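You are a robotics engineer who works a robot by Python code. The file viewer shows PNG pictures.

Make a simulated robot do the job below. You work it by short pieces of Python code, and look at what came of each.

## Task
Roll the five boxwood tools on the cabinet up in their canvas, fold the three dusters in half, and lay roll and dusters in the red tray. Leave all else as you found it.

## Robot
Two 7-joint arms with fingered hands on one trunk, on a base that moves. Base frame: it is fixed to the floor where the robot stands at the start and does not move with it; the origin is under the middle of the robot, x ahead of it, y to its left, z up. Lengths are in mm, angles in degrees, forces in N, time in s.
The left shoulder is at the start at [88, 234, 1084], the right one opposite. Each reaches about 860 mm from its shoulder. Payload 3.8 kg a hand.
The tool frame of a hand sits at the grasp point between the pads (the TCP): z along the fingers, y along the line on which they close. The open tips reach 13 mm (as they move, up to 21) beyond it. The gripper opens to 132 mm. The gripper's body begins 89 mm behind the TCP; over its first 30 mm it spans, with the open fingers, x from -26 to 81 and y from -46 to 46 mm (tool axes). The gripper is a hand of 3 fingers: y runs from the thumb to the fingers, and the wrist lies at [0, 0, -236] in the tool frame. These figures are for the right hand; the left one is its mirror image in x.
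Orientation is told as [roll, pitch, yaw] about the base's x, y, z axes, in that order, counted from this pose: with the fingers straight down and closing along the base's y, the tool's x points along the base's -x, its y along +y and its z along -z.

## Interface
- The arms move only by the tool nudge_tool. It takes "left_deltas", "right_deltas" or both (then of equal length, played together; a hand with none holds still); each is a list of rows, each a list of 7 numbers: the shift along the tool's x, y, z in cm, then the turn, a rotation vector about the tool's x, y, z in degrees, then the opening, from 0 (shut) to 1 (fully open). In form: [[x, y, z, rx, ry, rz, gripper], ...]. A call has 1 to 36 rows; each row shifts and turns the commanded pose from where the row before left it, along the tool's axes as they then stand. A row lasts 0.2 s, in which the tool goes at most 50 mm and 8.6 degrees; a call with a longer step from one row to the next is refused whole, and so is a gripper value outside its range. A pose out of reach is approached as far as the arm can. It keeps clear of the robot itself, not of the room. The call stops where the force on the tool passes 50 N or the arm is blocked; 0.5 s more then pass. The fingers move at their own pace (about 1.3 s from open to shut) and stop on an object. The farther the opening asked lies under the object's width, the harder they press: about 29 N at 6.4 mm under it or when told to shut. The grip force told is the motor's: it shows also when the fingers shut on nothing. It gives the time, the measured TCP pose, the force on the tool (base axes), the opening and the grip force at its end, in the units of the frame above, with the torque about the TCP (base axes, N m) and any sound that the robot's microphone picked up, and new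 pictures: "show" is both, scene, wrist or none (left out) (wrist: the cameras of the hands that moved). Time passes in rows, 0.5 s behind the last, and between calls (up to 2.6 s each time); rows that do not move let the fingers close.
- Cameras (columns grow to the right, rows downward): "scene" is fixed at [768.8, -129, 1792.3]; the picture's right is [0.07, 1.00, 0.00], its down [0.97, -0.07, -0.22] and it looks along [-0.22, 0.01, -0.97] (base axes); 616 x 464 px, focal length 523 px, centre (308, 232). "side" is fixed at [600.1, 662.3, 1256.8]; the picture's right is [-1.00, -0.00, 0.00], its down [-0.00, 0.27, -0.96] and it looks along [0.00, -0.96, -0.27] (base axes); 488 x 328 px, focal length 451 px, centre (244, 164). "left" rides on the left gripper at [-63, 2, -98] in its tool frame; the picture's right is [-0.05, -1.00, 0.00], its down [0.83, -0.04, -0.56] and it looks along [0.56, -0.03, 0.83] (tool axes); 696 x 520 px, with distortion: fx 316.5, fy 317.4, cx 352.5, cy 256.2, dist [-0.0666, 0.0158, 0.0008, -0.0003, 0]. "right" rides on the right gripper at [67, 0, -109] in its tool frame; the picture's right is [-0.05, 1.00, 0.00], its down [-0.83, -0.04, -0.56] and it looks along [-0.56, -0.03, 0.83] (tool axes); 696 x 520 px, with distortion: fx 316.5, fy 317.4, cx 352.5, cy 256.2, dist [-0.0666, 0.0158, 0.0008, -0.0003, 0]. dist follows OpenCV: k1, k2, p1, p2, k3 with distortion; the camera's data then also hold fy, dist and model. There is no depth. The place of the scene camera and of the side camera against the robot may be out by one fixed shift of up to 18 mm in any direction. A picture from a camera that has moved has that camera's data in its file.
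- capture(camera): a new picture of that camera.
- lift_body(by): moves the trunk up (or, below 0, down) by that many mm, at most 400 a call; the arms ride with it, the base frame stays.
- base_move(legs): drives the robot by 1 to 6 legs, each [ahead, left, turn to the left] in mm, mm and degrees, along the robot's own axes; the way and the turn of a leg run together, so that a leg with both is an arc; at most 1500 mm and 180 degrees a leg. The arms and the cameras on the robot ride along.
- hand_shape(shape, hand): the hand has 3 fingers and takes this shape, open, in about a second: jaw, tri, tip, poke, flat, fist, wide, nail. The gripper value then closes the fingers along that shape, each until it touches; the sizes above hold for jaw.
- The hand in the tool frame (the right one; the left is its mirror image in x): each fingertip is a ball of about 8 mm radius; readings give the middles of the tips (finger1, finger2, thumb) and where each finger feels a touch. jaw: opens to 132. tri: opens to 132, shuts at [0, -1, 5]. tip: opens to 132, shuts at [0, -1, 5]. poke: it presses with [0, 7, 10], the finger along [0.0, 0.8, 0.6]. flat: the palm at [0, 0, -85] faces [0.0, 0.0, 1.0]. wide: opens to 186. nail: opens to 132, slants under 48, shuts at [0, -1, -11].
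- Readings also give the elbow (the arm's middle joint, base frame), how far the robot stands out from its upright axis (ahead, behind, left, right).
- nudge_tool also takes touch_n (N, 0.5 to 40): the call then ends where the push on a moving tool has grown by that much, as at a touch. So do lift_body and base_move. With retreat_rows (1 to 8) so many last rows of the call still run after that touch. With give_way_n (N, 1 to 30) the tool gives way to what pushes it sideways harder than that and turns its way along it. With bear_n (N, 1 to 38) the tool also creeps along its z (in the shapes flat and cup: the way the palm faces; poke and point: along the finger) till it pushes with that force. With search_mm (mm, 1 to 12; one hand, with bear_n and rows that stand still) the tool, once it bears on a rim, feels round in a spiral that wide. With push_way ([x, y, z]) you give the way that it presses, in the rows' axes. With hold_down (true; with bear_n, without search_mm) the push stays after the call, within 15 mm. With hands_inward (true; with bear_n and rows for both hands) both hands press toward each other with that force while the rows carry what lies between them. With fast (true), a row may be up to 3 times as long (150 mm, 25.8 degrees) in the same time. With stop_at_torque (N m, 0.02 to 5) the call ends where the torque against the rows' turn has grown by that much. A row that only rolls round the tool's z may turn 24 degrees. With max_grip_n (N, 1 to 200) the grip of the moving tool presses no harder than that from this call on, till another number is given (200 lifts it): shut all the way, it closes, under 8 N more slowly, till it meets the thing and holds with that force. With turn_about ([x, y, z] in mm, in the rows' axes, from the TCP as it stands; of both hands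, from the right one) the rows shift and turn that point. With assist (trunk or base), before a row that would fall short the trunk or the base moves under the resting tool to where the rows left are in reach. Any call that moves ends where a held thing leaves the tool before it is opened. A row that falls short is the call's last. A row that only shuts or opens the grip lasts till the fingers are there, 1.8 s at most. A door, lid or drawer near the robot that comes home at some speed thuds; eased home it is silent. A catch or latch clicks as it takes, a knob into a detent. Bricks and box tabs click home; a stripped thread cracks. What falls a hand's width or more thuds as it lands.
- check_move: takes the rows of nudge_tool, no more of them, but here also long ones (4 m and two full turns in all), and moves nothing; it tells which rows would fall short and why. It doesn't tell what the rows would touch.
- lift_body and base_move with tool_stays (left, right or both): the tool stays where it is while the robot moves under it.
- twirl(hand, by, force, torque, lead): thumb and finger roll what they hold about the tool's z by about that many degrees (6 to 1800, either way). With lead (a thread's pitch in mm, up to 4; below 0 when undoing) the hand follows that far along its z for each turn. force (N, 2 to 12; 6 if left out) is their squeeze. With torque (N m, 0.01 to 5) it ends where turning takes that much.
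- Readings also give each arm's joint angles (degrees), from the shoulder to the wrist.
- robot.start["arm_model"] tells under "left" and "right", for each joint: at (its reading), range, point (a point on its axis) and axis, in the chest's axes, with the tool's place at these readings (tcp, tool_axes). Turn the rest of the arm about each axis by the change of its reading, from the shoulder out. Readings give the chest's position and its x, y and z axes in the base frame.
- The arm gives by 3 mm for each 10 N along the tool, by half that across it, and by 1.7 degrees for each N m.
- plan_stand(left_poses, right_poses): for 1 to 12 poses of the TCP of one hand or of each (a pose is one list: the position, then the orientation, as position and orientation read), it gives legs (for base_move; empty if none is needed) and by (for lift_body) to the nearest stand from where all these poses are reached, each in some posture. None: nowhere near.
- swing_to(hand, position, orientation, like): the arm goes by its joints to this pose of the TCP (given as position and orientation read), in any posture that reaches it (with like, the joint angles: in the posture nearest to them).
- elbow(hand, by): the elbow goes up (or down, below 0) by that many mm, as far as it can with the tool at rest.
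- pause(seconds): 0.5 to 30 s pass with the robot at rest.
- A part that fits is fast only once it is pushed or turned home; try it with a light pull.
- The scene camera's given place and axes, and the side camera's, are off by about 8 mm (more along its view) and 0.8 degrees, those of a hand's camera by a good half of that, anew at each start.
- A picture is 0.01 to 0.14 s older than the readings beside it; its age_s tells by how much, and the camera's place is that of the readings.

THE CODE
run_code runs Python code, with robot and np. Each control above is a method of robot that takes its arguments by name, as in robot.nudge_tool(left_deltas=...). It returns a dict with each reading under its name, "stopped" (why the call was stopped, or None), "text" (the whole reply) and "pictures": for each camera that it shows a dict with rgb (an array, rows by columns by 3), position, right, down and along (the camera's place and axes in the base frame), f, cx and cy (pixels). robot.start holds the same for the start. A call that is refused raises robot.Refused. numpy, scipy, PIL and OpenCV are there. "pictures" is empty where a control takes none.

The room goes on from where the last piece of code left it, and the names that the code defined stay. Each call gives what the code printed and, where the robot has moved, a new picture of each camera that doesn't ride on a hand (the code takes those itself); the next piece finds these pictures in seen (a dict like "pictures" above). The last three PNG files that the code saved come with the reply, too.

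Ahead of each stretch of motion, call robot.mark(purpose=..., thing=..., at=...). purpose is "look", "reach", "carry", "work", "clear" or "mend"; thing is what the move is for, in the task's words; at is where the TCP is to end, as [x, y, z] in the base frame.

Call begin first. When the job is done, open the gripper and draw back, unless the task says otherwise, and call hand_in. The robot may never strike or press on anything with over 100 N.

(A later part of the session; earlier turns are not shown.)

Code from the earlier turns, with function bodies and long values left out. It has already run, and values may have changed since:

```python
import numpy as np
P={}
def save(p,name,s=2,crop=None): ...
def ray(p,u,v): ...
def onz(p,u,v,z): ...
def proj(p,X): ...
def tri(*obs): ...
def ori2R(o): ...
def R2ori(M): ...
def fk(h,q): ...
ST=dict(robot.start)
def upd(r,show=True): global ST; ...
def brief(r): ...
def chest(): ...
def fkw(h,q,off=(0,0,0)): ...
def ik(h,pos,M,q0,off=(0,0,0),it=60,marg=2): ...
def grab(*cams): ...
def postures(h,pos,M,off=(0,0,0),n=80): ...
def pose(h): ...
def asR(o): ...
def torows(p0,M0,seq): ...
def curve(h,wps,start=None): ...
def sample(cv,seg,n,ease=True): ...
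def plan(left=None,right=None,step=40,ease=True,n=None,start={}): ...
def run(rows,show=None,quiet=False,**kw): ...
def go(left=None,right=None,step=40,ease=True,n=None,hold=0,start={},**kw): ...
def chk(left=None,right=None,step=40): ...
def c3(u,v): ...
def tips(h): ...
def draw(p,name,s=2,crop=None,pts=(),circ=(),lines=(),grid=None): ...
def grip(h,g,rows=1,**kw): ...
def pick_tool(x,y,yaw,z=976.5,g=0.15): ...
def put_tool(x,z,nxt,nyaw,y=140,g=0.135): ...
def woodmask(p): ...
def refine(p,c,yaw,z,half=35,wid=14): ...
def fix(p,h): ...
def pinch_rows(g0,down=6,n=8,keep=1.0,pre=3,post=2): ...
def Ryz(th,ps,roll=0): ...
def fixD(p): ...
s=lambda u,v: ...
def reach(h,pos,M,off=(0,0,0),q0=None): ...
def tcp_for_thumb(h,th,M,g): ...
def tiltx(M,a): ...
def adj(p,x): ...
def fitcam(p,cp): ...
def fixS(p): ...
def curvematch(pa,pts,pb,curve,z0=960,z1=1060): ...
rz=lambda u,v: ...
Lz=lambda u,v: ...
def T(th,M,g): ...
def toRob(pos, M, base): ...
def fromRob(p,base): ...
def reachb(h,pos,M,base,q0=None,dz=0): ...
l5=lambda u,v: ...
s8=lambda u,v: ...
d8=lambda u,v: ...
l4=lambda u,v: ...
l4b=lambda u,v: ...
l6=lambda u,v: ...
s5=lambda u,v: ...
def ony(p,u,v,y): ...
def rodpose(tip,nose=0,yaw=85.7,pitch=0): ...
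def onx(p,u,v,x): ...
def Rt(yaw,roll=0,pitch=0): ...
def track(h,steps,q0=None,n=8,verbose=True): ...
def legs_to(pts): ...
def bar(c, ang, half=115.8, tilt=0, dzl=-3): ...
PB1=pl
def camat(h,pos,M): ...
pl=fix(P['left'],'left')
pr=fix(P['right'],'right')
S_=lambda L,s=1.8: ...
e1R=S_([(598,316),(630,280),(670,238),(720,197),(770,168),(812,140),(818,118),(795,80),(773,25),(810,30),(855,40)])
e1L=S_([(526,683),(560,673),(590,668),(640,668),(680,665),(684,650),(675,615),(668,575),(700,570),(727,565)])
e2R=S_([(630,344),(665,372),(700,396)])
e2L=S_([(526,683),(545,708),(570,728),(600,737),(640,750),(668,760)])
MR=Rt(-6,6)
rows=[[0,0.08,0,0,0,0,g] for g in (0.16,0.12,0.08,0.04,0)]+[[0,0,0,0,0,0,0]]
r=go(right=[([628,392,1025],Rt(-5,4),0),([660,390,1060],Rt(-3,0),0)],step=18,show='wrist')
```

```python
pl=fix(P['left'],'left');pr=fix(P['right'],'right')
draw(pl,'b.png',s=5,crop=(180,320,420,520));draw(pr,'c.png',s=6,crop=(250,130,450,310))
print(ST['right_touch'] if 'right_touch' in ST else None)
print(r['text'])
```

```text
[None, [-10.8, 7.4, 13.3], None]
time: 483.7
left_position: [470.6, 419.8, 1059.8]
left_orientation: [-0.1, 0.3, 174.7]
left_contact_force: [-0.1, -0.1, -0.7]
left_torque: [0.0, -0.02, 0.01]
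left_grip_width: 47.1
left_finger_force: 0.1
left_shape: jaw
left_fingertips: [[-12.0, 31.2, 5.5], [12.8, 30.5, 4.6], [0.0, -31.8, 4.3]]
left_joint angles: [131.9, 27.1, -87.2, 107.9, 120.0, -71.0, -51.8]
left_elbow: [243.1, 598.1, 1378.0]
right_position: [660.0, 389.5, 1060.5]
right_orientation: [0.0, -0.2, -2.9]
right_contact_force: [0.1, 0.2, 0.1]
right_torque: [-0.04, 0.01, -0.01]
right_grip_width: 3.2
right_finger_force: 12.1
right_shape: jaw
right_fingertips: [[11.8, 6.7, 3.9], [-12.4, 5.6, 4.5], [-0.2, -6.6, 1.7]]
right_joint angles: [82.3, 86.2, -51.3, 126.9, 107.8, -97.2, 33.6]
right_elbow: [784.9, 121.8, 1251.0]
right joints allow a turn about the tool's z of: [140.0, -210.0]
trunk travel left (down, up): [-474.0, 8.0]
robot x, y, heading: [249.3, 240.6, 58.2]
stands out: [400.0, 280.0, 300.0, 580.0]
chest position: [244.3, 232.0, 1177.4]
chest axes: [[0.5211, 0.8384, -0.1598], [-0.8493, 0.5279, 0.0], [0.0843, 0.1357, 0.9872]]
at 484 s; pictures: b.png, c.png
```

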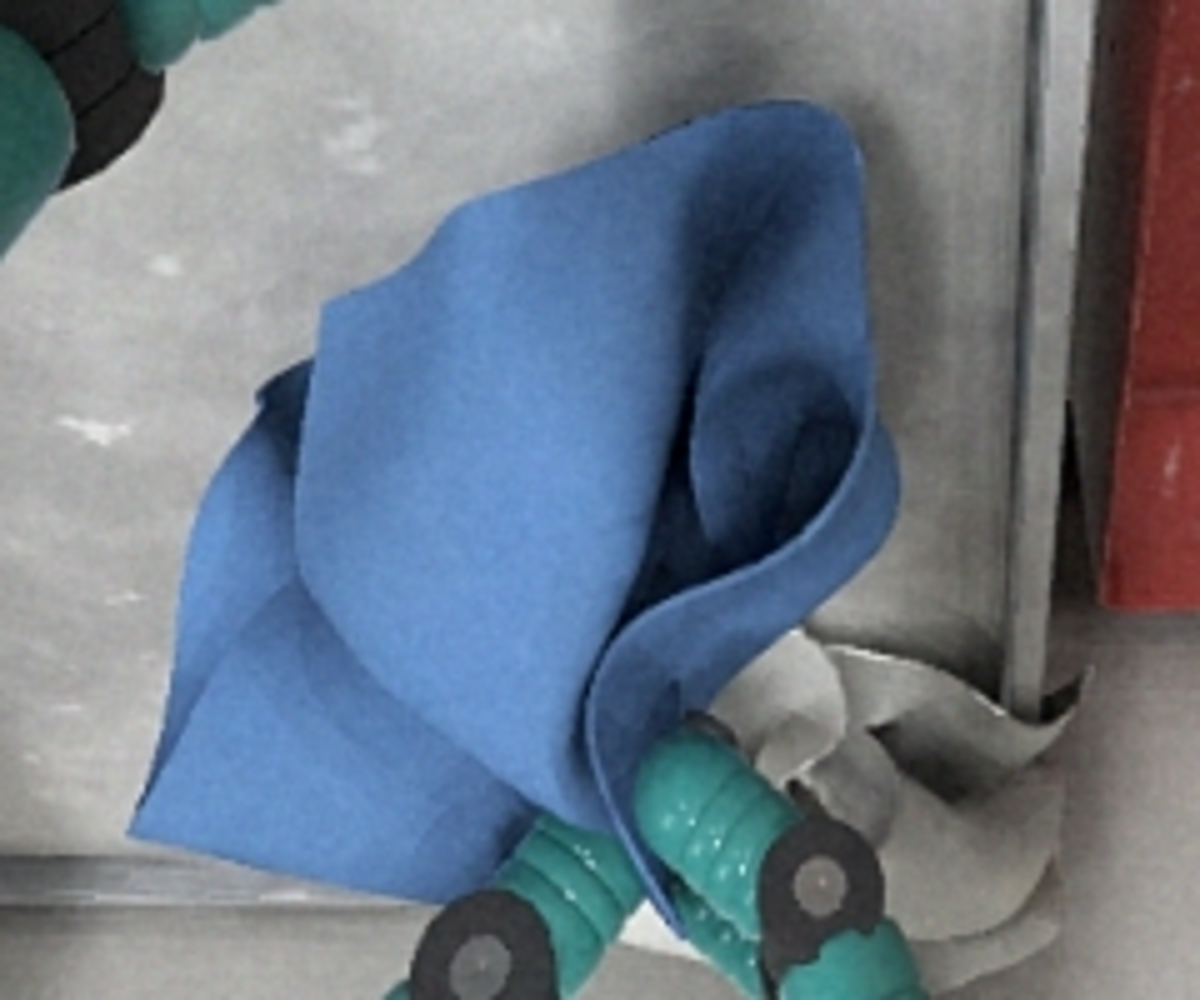

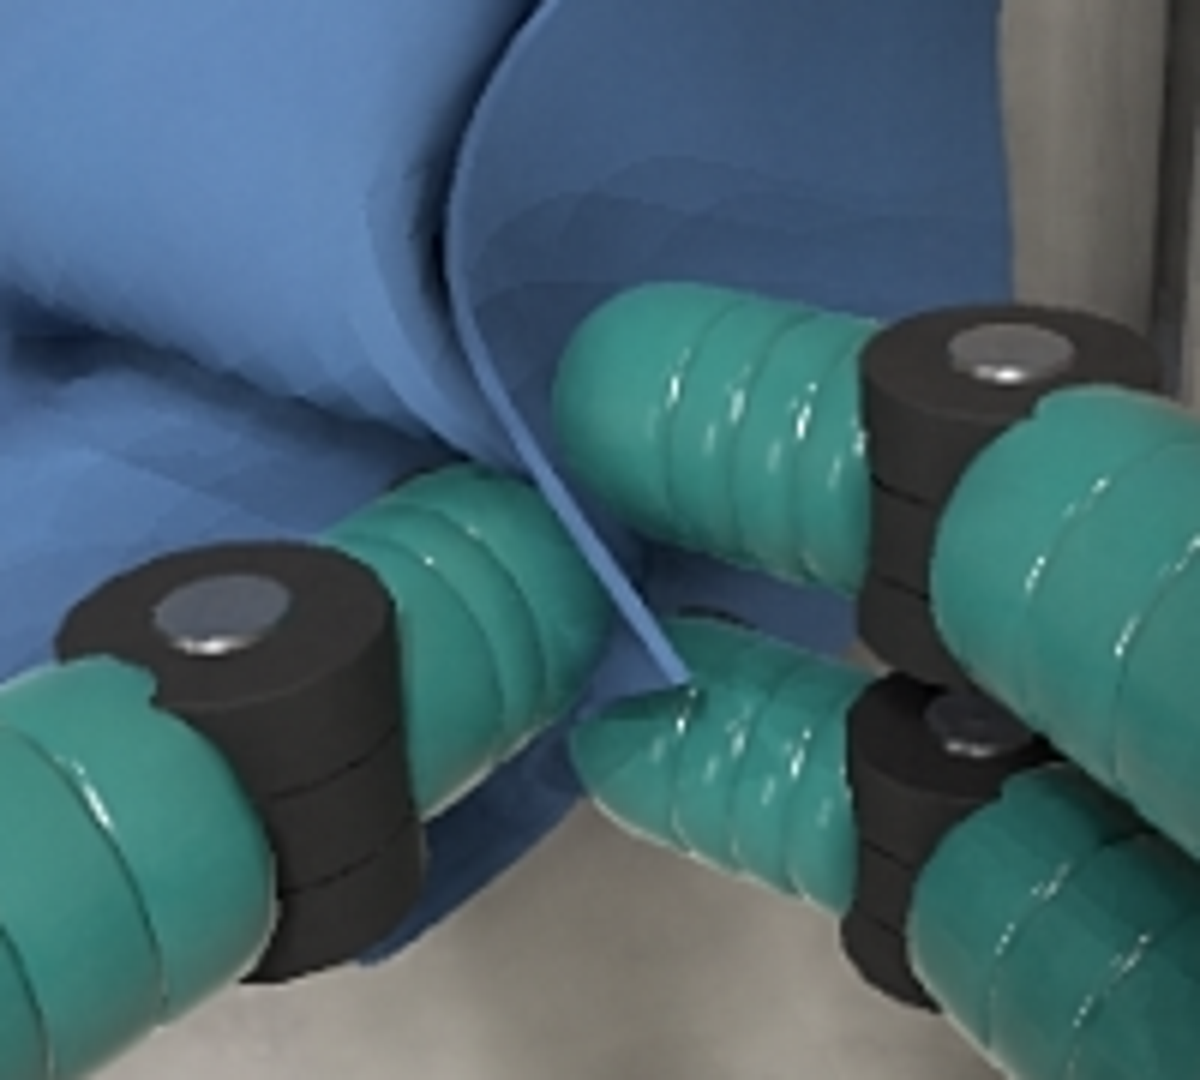

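```python
C_=lambda L,s,x0,y0:[(x0+u/s-.5+.5/s,y0+v/s-.5+.5/s) for u,v in L]
eL=C_([(680,935),(590,710),(640,610),(830,510),(870,400),(855,140),(810,100),(690,120),(465,205),(410,265),(325,305),(297,560),(350,660),(530,800)],5,180,320)
eR=S_([(655,440),(600,355),(585,300),(605,245),(660,190),(720,135),(755,85),(757,45),(740,30),(670,0),(578,0),(500,55),(480,100),(460,170),(420,230),(408,290),(415,315),(440,335),(520,350),(590,370)])
X=curvematch(pl,eL,pr,eR,955,1075)
draw(pr,'c.png',s=3.5,crop=(150,0,480,300),pts=X)
```

```text
[316. 507.] [ 661.  394. 1064.] 1.5
[298. 462.] [ 659.  378. 1036.] 0.5
[308. 442.] [ 629.  390. 1036.] 0.7
[346. 422.] [ 609.  417. 1034.] 0.9
[354. 400.] [ 599.  422. 1024.] 0.3
[351. 348.] [619. 420. 964.] 0.6
[342. 340.] [587. 414. 984.] 0.1
[318. 344.] [584. 398. 990.] 1.2
[273. 361.] [592. 365. 996.] 0.4
[262. 373.] [608. 353. 995.] 0.4
[245. 381.] [674. 313. 956.] 0.2
[239. 432.] [ 639.  336. 1024.] 1.6
[250. 452.] [ 646.  345. 1034.] 0.3
[286. 480.] [ 649.  374. 1052.] 1.0
at 484 s; pictures: c.png
```

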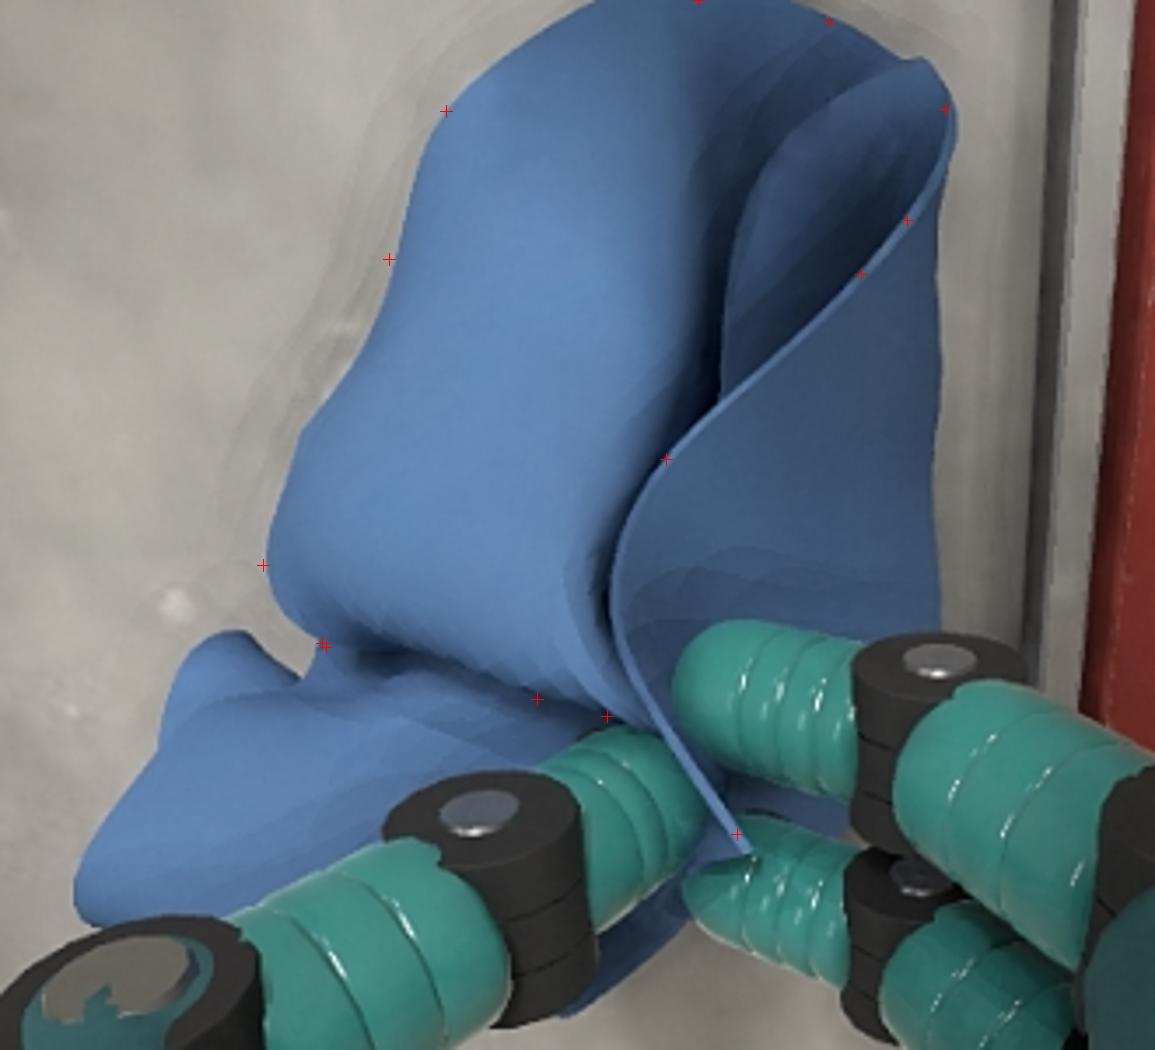

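```python
robot.mark(purpose="mend",thing="blue duster (stray fold in the pinch)",at=[700,385,1016])
MR=Rt(-3,0)
r=go(right=[([685,386,1035],MR,0),([705,384,1016],MR,0)],step=16,quiet=True)
r=grip('right',0.11,rows=2,show='wrist')
grab('left')
save(P['left'],'b.png',s=5.5,crop=(200,320,420,500));save(P['right'],'c.png',s=3,crop=(150,0,560,340))
```

```text
t 486.6 stopped: None
  left [470.6, 419.8, 1059.8] [-0.1, 0.3, 174.7] F [-0.3, -0.2, -0.7] w 47.1 gf 0.1 q [131.9, 27.1, -87.2, 107.9, 120.0, -71.0, -51.8]
  right [705.2, 384.4, 1015.5] [0.1, 0.3, -3.0] F [0.0, 0.2, 0.3] w 16.1 gf 0.1 q [74.1, 90.1, -53.5, 123.5, 101.9, -91.0, 23.8]
at 487 s; pictures: scene, side, b.png, c.png
```

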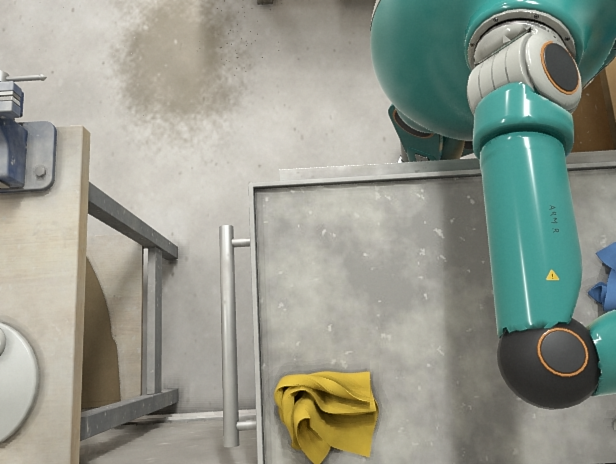

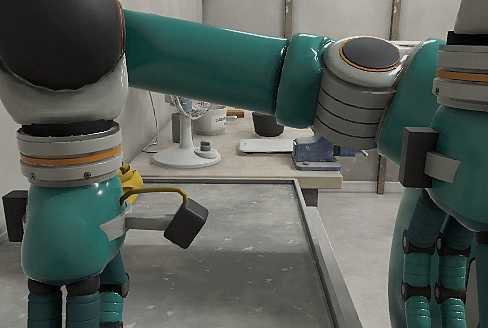

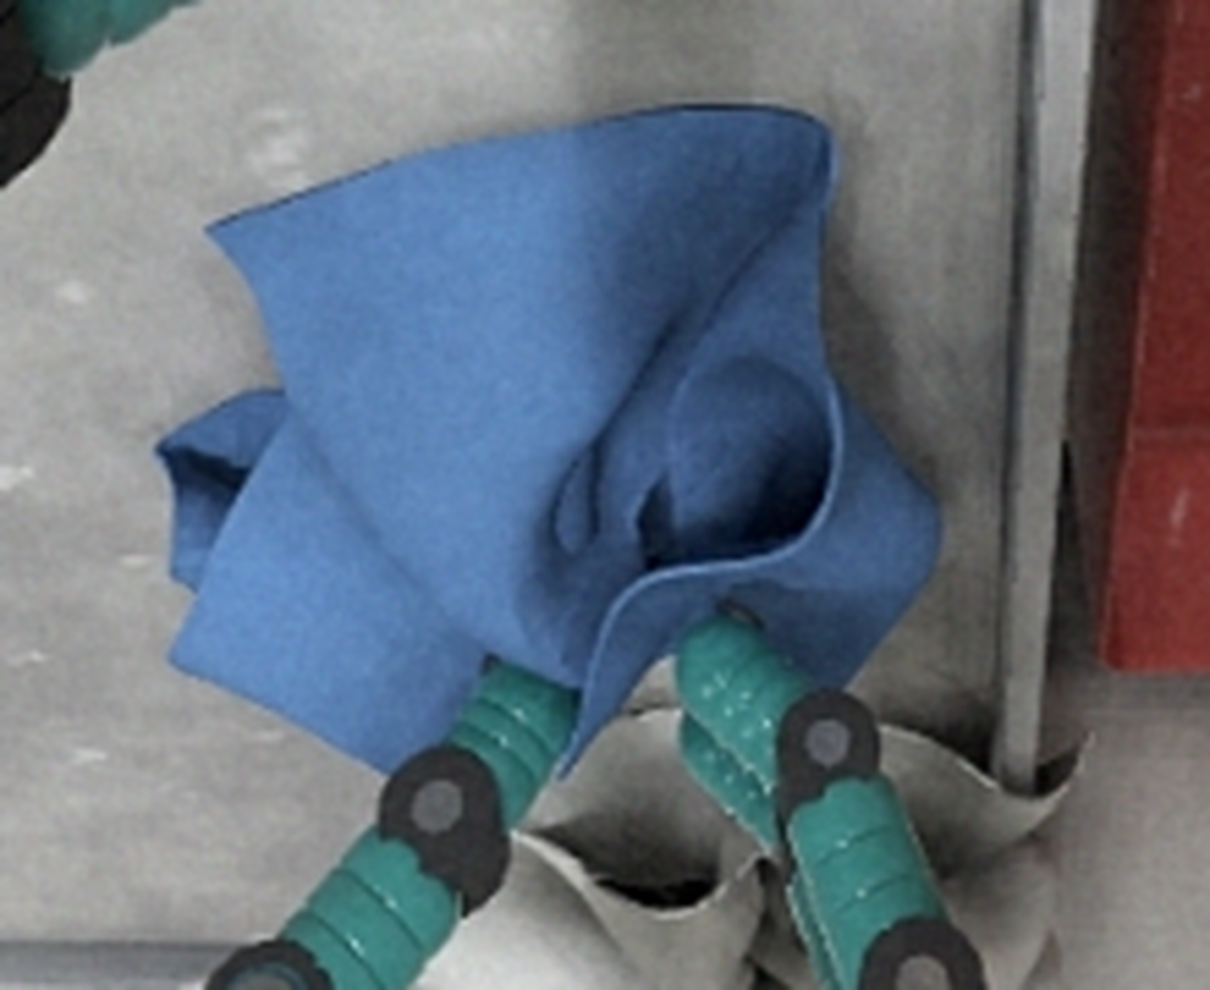

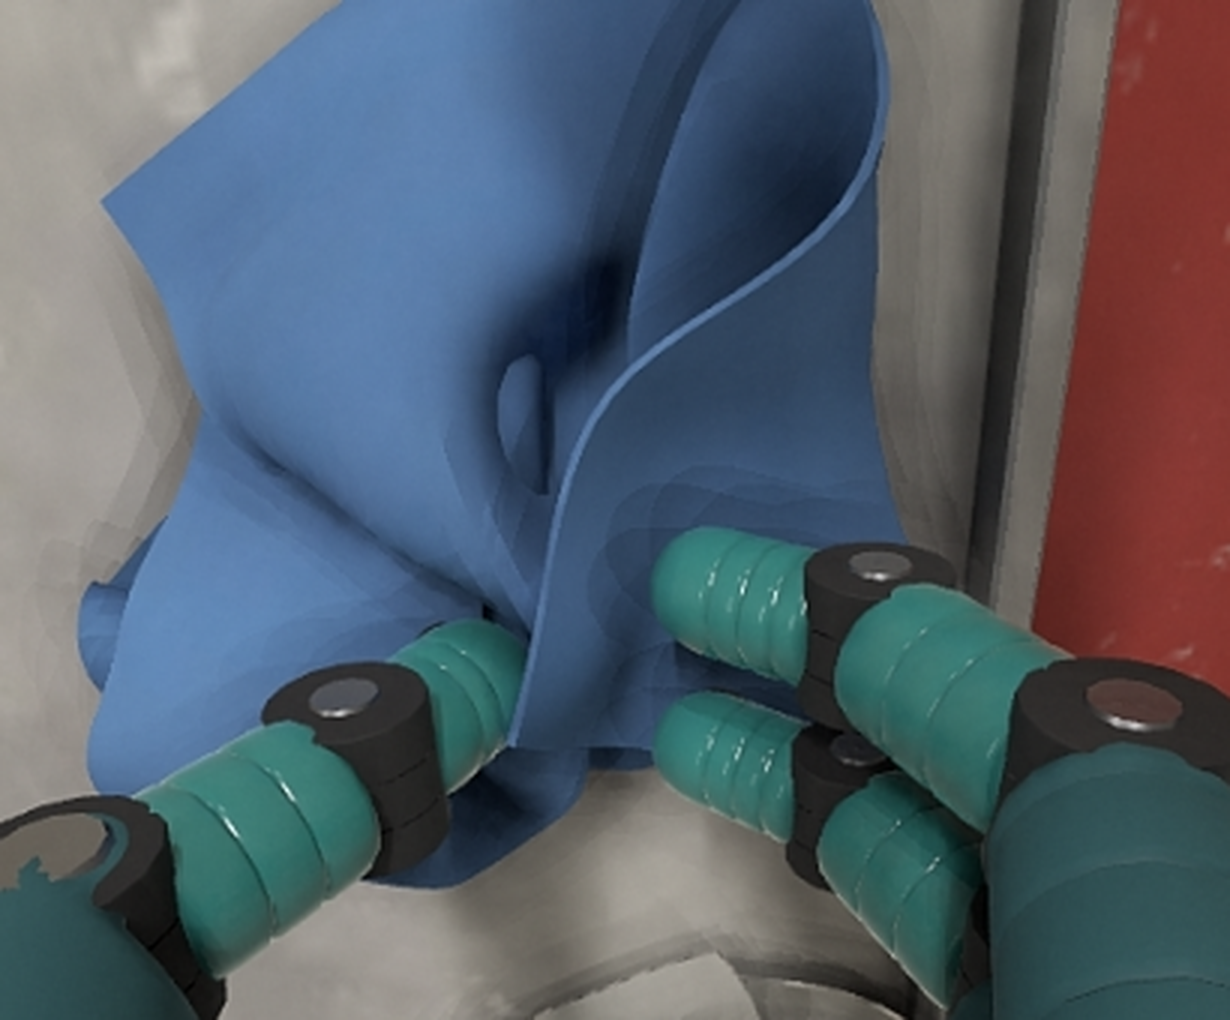

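```python
robot.mark(purpose="mend",thing="blue duster (stray fold in the pinch)",at=[704,371,1021])
r=go(right=[([704,371,1021],MR,0.32)],n=4,ease=False,hold=1,show='wrist')
grab('left')
save(P['left'],'b.png',s=5.5,crop=(200,320,420,500));save(P['right'],'c.png',s=3,crop=(150,0,560,340))
```

```text
t 487.8 stopped: None
  left [470.6, 419.8, 1059.8] [-0.1, 0.3, 174.7] F [-0.3, -0.1, -0.8] w 47.1 gf 0.1 q [131.9, 27.1, -87.2, 107.9, 120.0, -71.0, -51.8]
  right [703.4, 371.3, 1021.4] [0.1, -0.3, -3.0] F [0.0, 0.2, 0.4] w 42.6 gf 0.0 q [73.8, 92.8, -52.6, 125.8, 103.0, -90.7, 23.8]
at 488 s; pictures: scene, side, b.png, c.png
```

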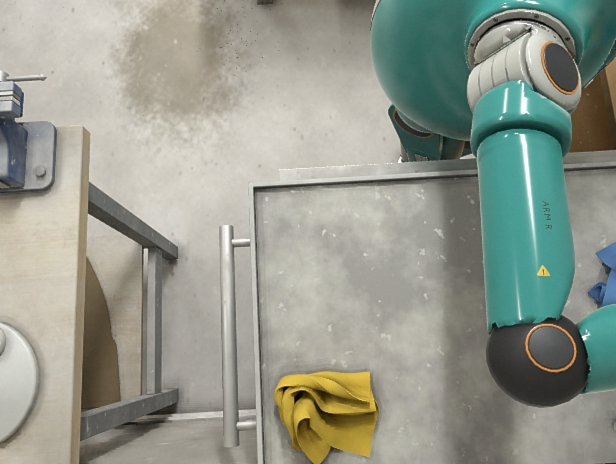

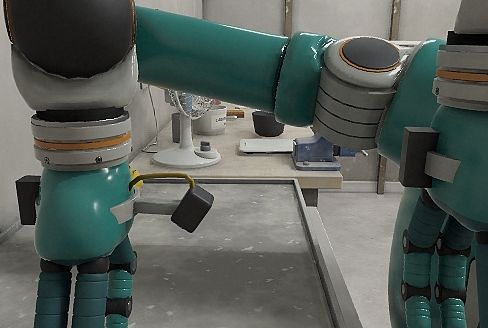

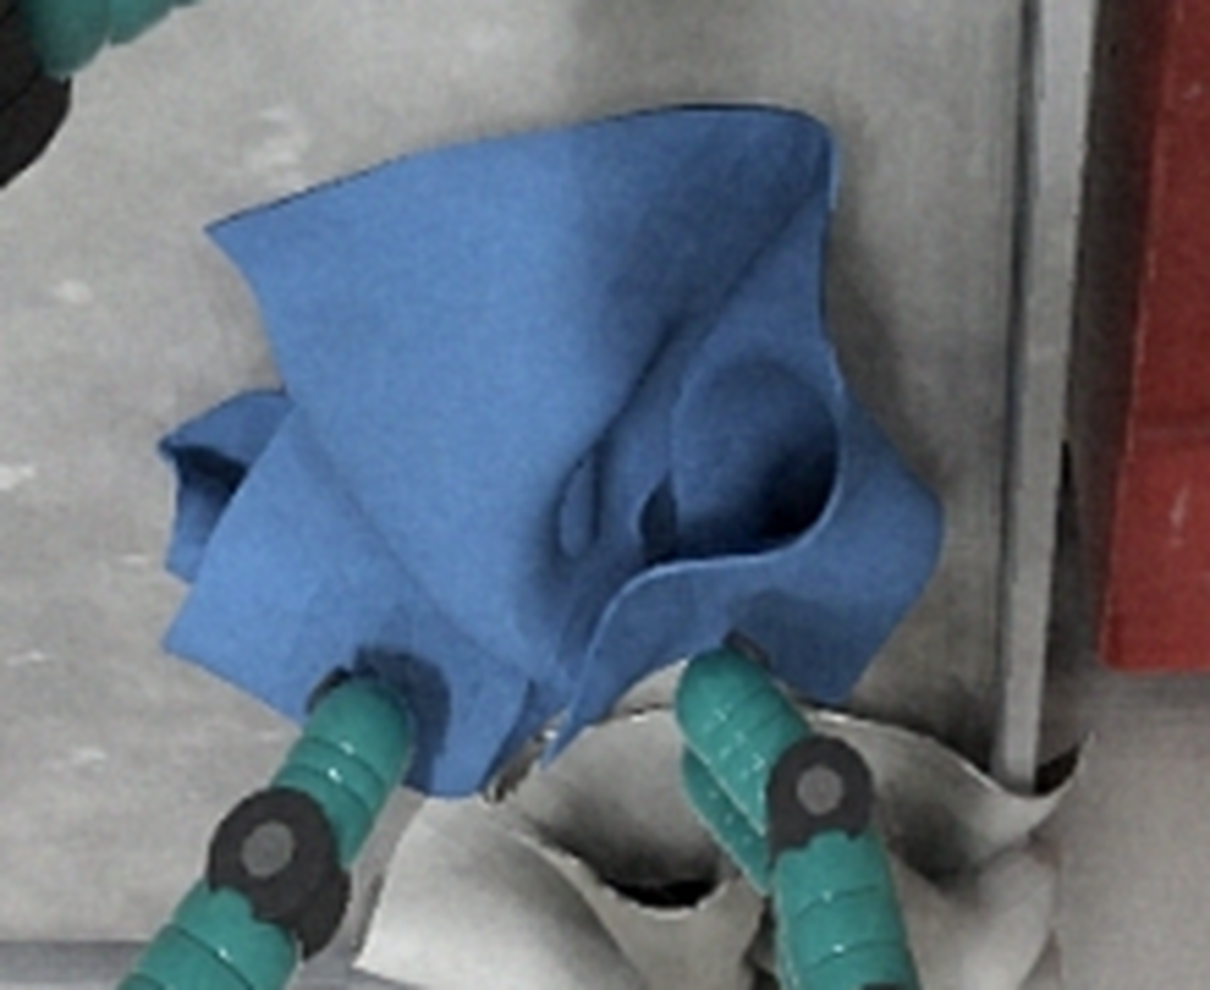

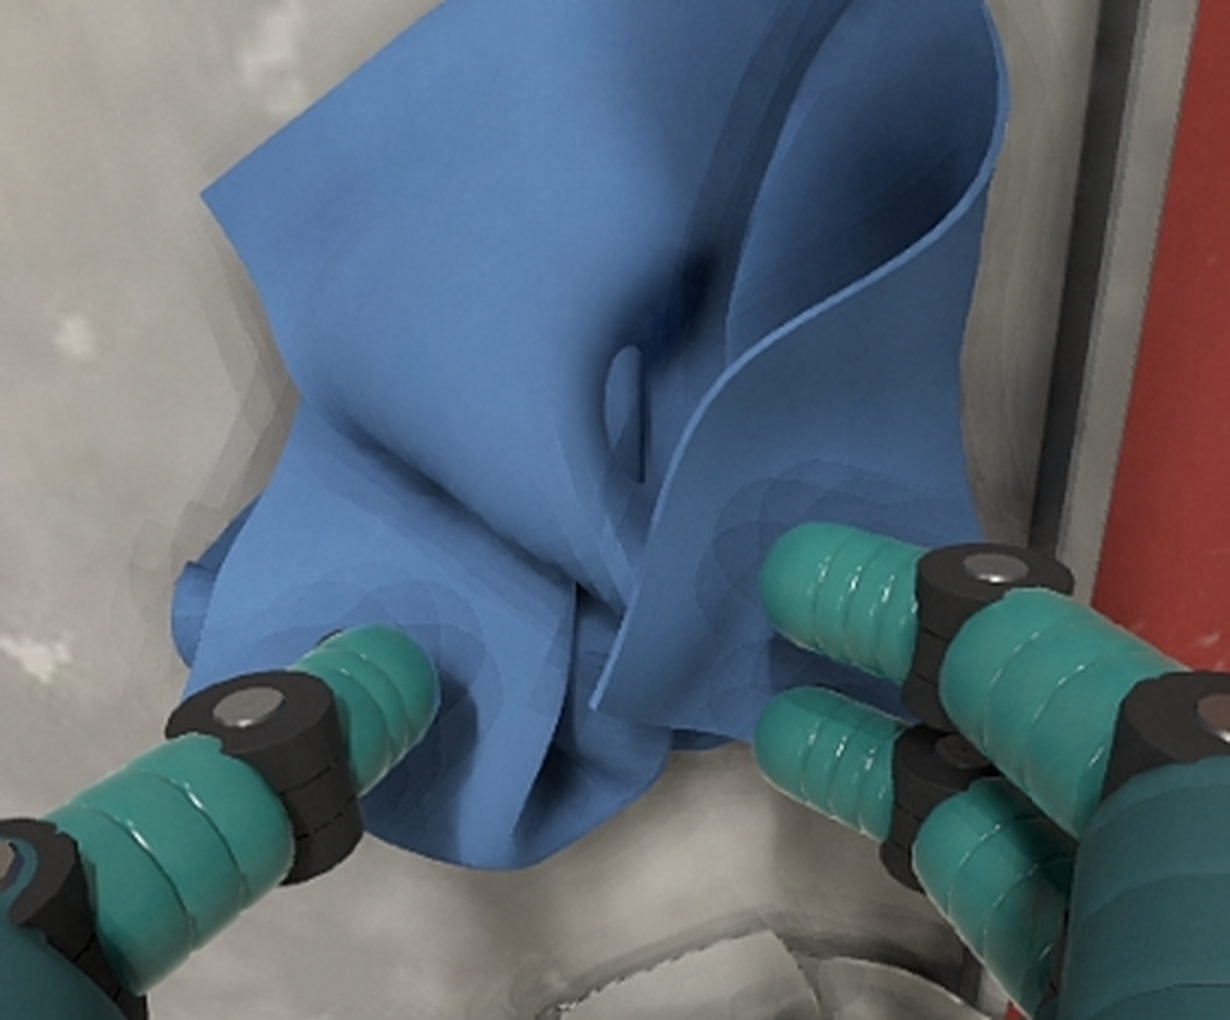

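```python
pl=fix(P['left'],'left');pr=fix(P['right'],'right')
cl=lambda L:C_(L,5.5,200,320);cr=lambda L:C_(L,3,150,0)
print('B',tri((pl,*cl([(545,766)])[0]),(pr,*cr([(594,708)])[0])))
print('A',tri((pl,*cl([(206,229)])[0]),(pr,*cr([(200,193)])[0])))
print('ridge end',tri((pl,*cl([(530,682)])[0]),(pr,*cr([(578,582)])[0])))
eR=cr([(594,708),(620,630),(650,530),(690,420),(740,355),(850,285),(940,230)])
eL=cl([(545,766),(570,710),(595,640),(620,590),(660,568),(780,555),(830,505)])
_=curvematch(pr,eR,pl,eL,980,1050)
print(tips('right').round())
print('A edges',onz(pr,*cr([(440,2)])[0],963).round(),onz(pr,*cr([(285,360)])[0],968).round())
```

```text
B (array([ 709.7,  369.2, 1013.2]), [0.3, 0.3])
A (array([644.2, 314.2, 955.9]), [0.3, 0.3])
ridge end (array([ 693.8,  368.6, 1007.2]), [0.5, 0.5])
[348. 236.] [ 712.  369. 1010.] 0.1
[356. 210.] [ 702.  374. 1006.] 0.1
[366. 176.] [ 690.  379. 1000.] 0.2
[380. 140.] [ 676.  385. 1001.] 0.2
[396. 118.] [ 669.  392. 1002.] 0.2
[433.  95.] [ 662.  404. 1005.] 0.3
[463.  76.] [ 657.  416. 1001.] 0.3
[[ 693.  400. 1017.]
 [ 717.  399. 1018.]
 [ 702.  341. 1017.]]
A edges [626. 357. 963.] [668. 325. 968.]
at 488 s; pictures: none, as the robot has not moved
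```

```python
robot.mark(purpose="mend",thing="blue duster (top corner)",at=[709,374,1010])
MR=Rt(23,-6)
r=go(right=[([708,373,1024],Rt(14,-3),0.22),([709,373,1009.5],MR,0.17)],n=5,show='wrist')
save(P['right'],'a.png',s=3.5,crop=(200,90,520,340))
rows=[[0,0.10,0,0,0,0,g] for g in (0.12,0.08,0.04,0)]+[[0,0,0,0,0,0,0]]
r=run({'right':rows},max_grip_n=10)
robot.mark(purpose="work",thing="blue duster (draw it open)",at=[725,385,1045])
r=go(right=[([712,380,1030],Rt(18,-4),0),([728,386,1046],Rt(12,0),0)],step=12,show='wrist')
grab('left')
save(P['left'],'b.png',s=5.5,crop=(200,320,420,500));save(P['right'],'c.png',s=3,crop=(150,0,560,340))
```

```text
t 489.3 stopped: None
  left [470.5, 419.8, 1059.8] [-0.1, 0.3, 174.7] F [-0.2, -0.1, -0.6] w 47.1 gf 0.1 q [131.7, 27.0, -87.3, 107.9, 120.0, -70.9, -51.9]
  right [709.3, 372.7, 1009.6] [-5.4, 2.5, 22.8] F [0.4, 0.1, 0.3] w 20.2 gf 6.8 q [75.3, 87.6, -56.1, 121.1, 102.4, -96.2, -2.3]
t 491.1 stopped: None
  left [470.6, 419.8, 1059.8] [-0.1, 0.3, 174.7] F [-0.3, -0.2, -0.8] w 47.1 gf 0.1 q [131.7, 27.0, -87.3, 107.8, 120.0, -70.9, -51.9]
  right [707.8, 376.1, 1009.2] [-5.3, 2.5, 22.7] F [0.2, 0.4, 0.4] w 7.1 gf 9.8 q [75.5, 86.9, -56.2, 120.7, 102.2, -96.3, -1.8]
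t 493.0 stopped: None
  left [470.5, 419.8, 1059.8] [-0.1, 0.3, 174.7] F [-0.2, -0.4, -0.9] w 47.1 gf 0.1 q [131.7, 27.0, -87.3, 107.8, 120.0, -70.9, -51.9]
  right [728.0, 386.4, 1046.1] [0.0, 0.0, 12.2] F [0.3, 0.2, 0.2] w 1.8 gf 10.0 q [77.2, 90.8, -53.0, 118.1, 104.4, -94.9, 3.8]
at 493 s; pictures: scene, side, a.png, b.png, c.png
```

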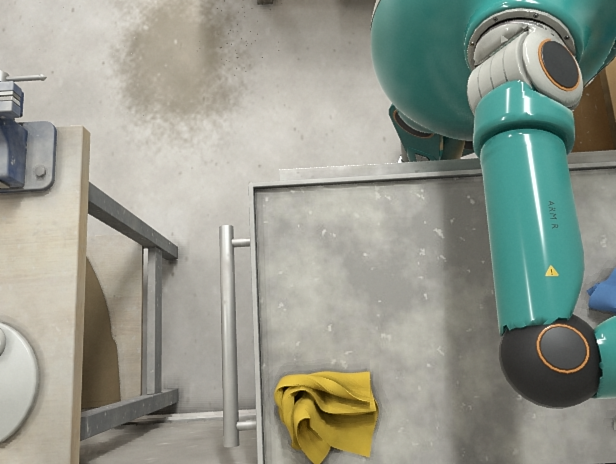

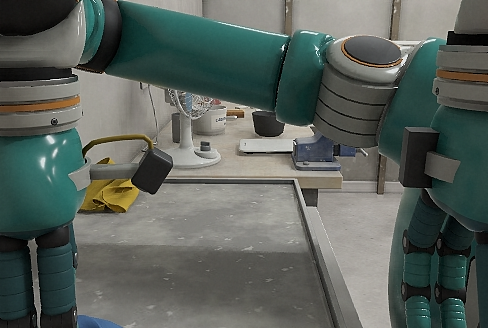

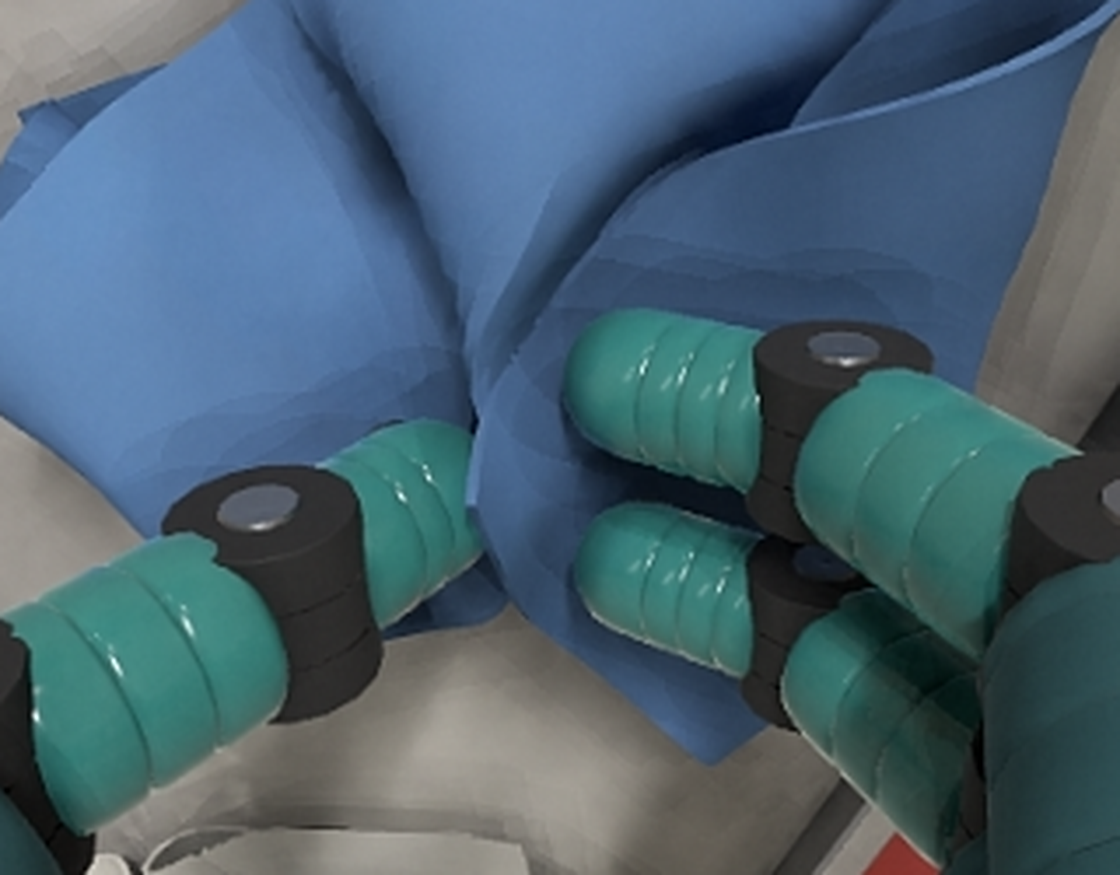

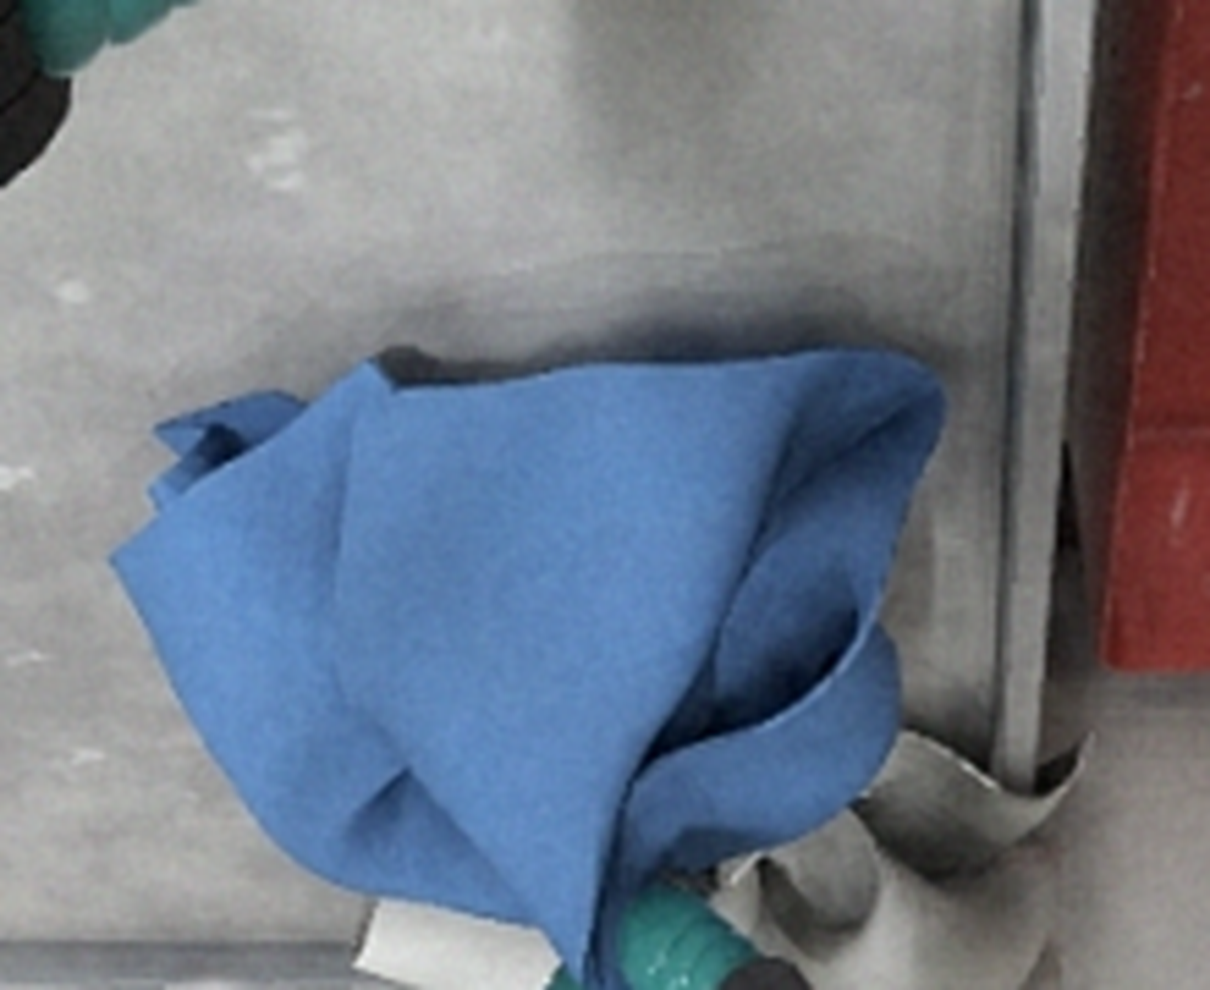

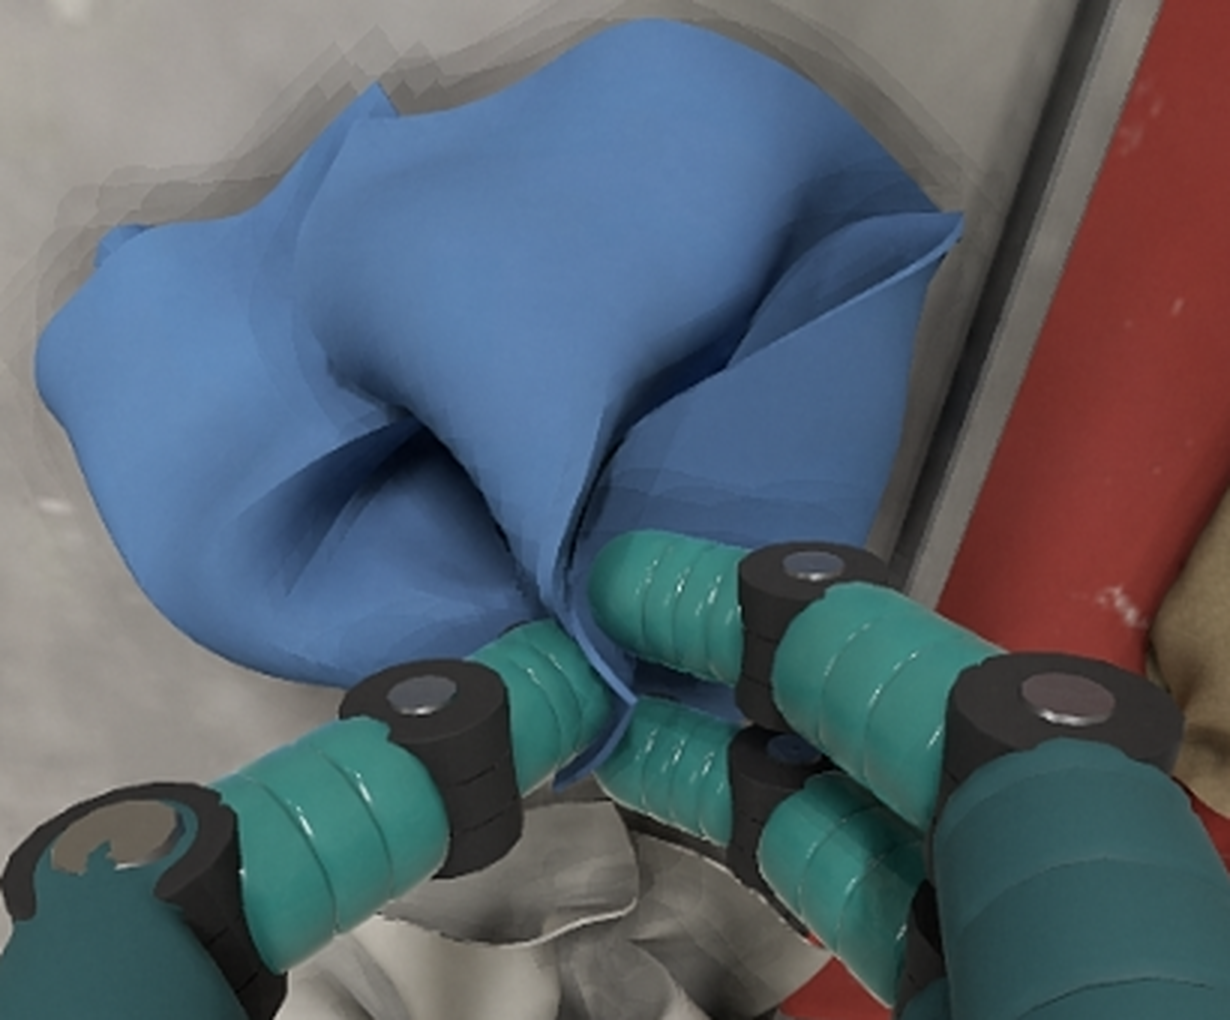

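```python
pl=fix(P['left'],'left');pr=fix(P['right'],'right')
print('pt1',tri((pl,*cl([(372,358)])[0]),(pr,*cr([(378,85)])[0])))
print('pt2',tri((pl,*cl([(355,400)])[0]),(pr,*cr([(355,120)])[0])))
print('notch',tri((pl,*cl([(400,392)])[0]),(pr,*cr([(397,118)])[0])))
print('fold',tri((pl,*cl([(945,400)])[0]),(pr,*cr([(960,215)])[0])))
im=P['right']['rgb'].astype(float);im=np.clip((im-40)*2.0,0,255).astype(np.uint8)
save(im,'c.png',s=8,crop=(190,0,350,140))
im=P['left']['rgb'].astype(float);im=np.clip((im-40)*1.6,0,255).astype(np.uint8)
save(im,'b.png',s=10,crop=(210,365,330,465))
```

```text
pt1 (array([667.4, 339.7, 965.3]), [0.3, 0.3])
pt2 (array([672.7, 336.9, 969.8]), [0.5, 0.5])
notch (array([671.6, 344.1, 969.2]), [0.1, 0.1])
fold (array([669.9, 436.1, 974.3]), [0.2, 0.2])
at 493 s; pictures: c.png, b.png
```

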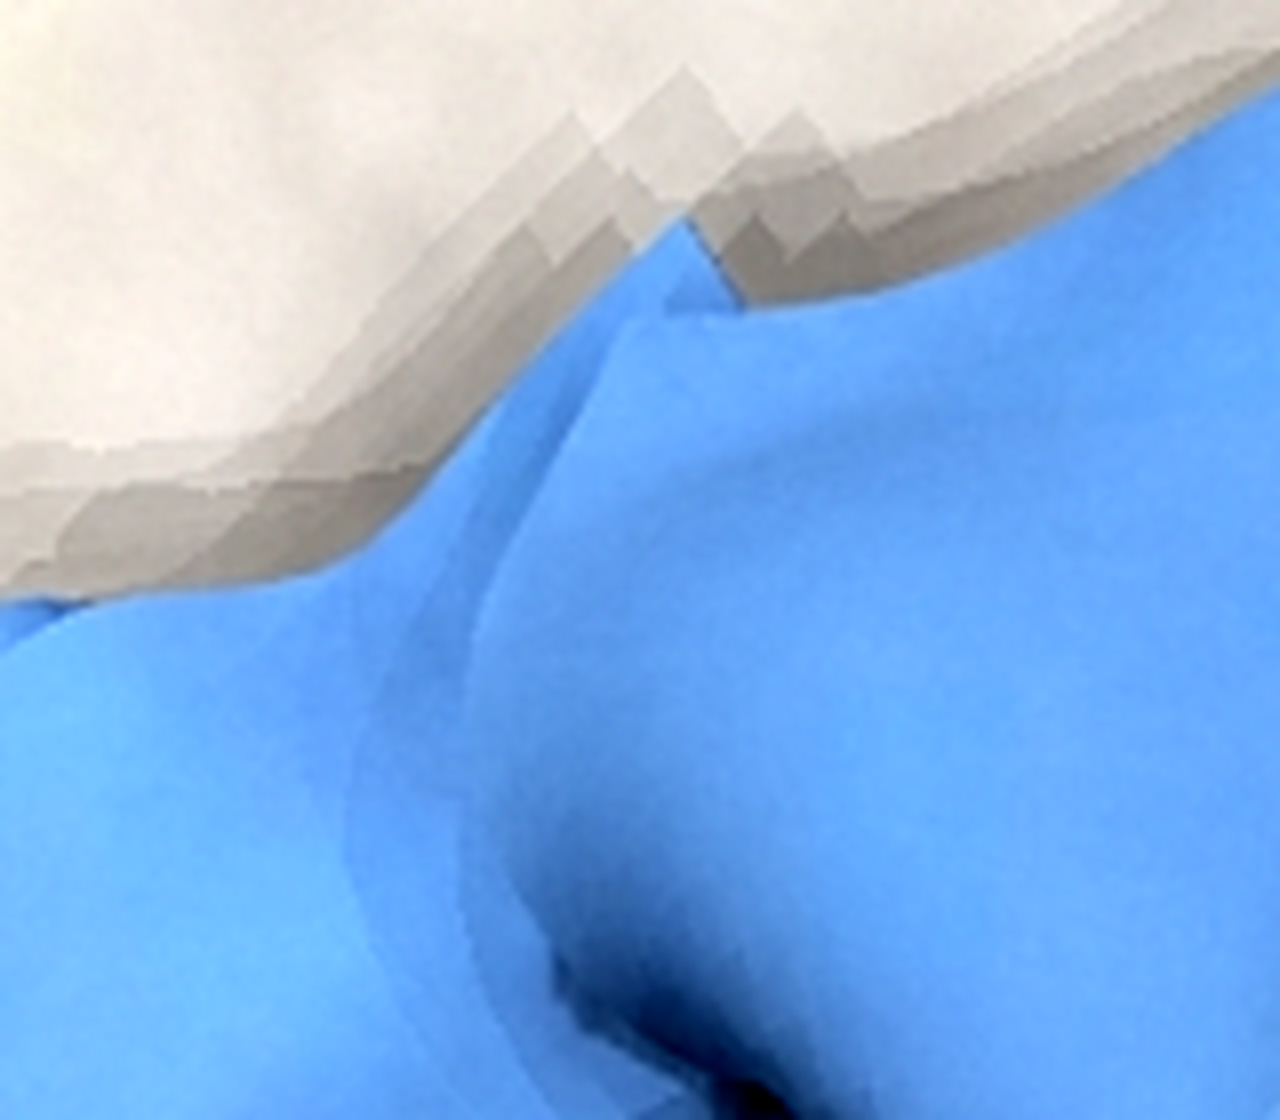

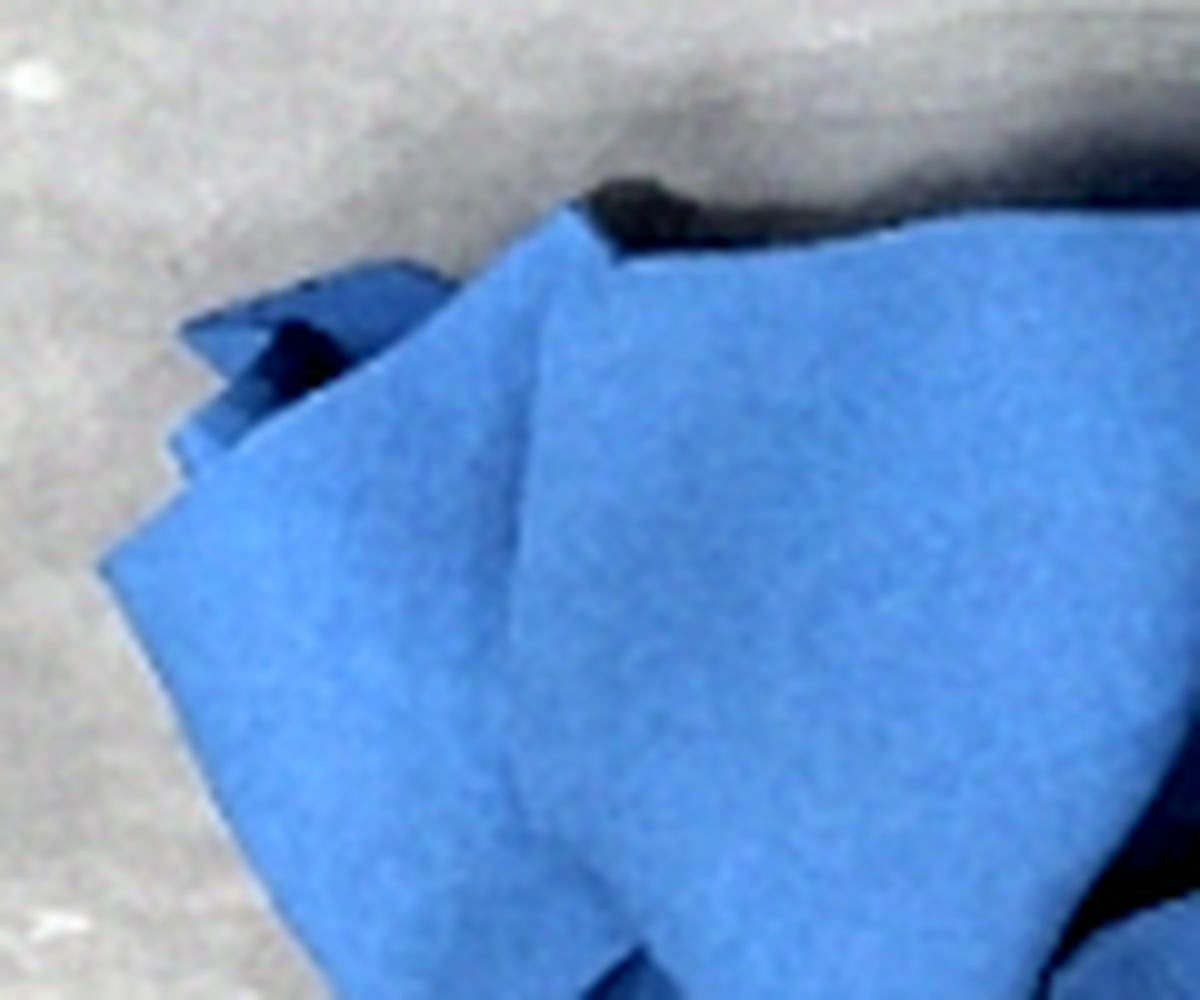

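```python
robot.mark(purpose="mend",thing="blue duster (stray fold in the pinch)",at=[662,368,1015])
Lw=[([570,390,1055],Rt(178,0,-12),0.15),([655,368,1015],Rt(180,0,-22),0)]
Rw=[([738,386,1040],Rt(8,0,12),0),([748,386,1030],Rt(4,0,24),0)]
chk(Lw,Rw)
r=go(left=Lw,right=Rw,step=30,show='both')
pl=fix(P['left'],'left');pr=fix(P['right'],'right')
draw(pl,'b.png',s=1.8,grid=(962,range(600,851,25),range(250,451,25)));draw(pr,'c.png',s=1.8,grid=(962,range(600,851,25),range(250,451,25)))
```

```text
every row is in reach
left fingertips at the last pose, as now bent (base frame): [[646.0, 338.0, 1005.0], [668.0, 338.0, 1014.0], [656.0, 401.0, 1011.0]]
right fingertips at the last pose, as now bent (base frame): [[734.0, 393.0, 1030.0], [756.0, 393.0, 1021.0], [747.0, 380.0, 1028.0]]
t 495.3 stopped: None
  left [655.5, 369.2, 1014.7] [0.2, 21.9, -179.6] F [-0.3, 0.1, -0.1] w 0.0 gf 9.4 q [130.9, 5.2, -91.8, 83.8, 103.0, -52.4, -42.1]
  right [747.5, 385.6, 1029.5] [1.5, 24.0, 4.3] F [0.2, 0.3, 0.6] w 1.8 gf 9.8 q [70.1, 89.6, -53.9, 97.7, 122.2, -94.5, -8.1]
at 495 s; pictures: scene, side, b.png, c.png
```

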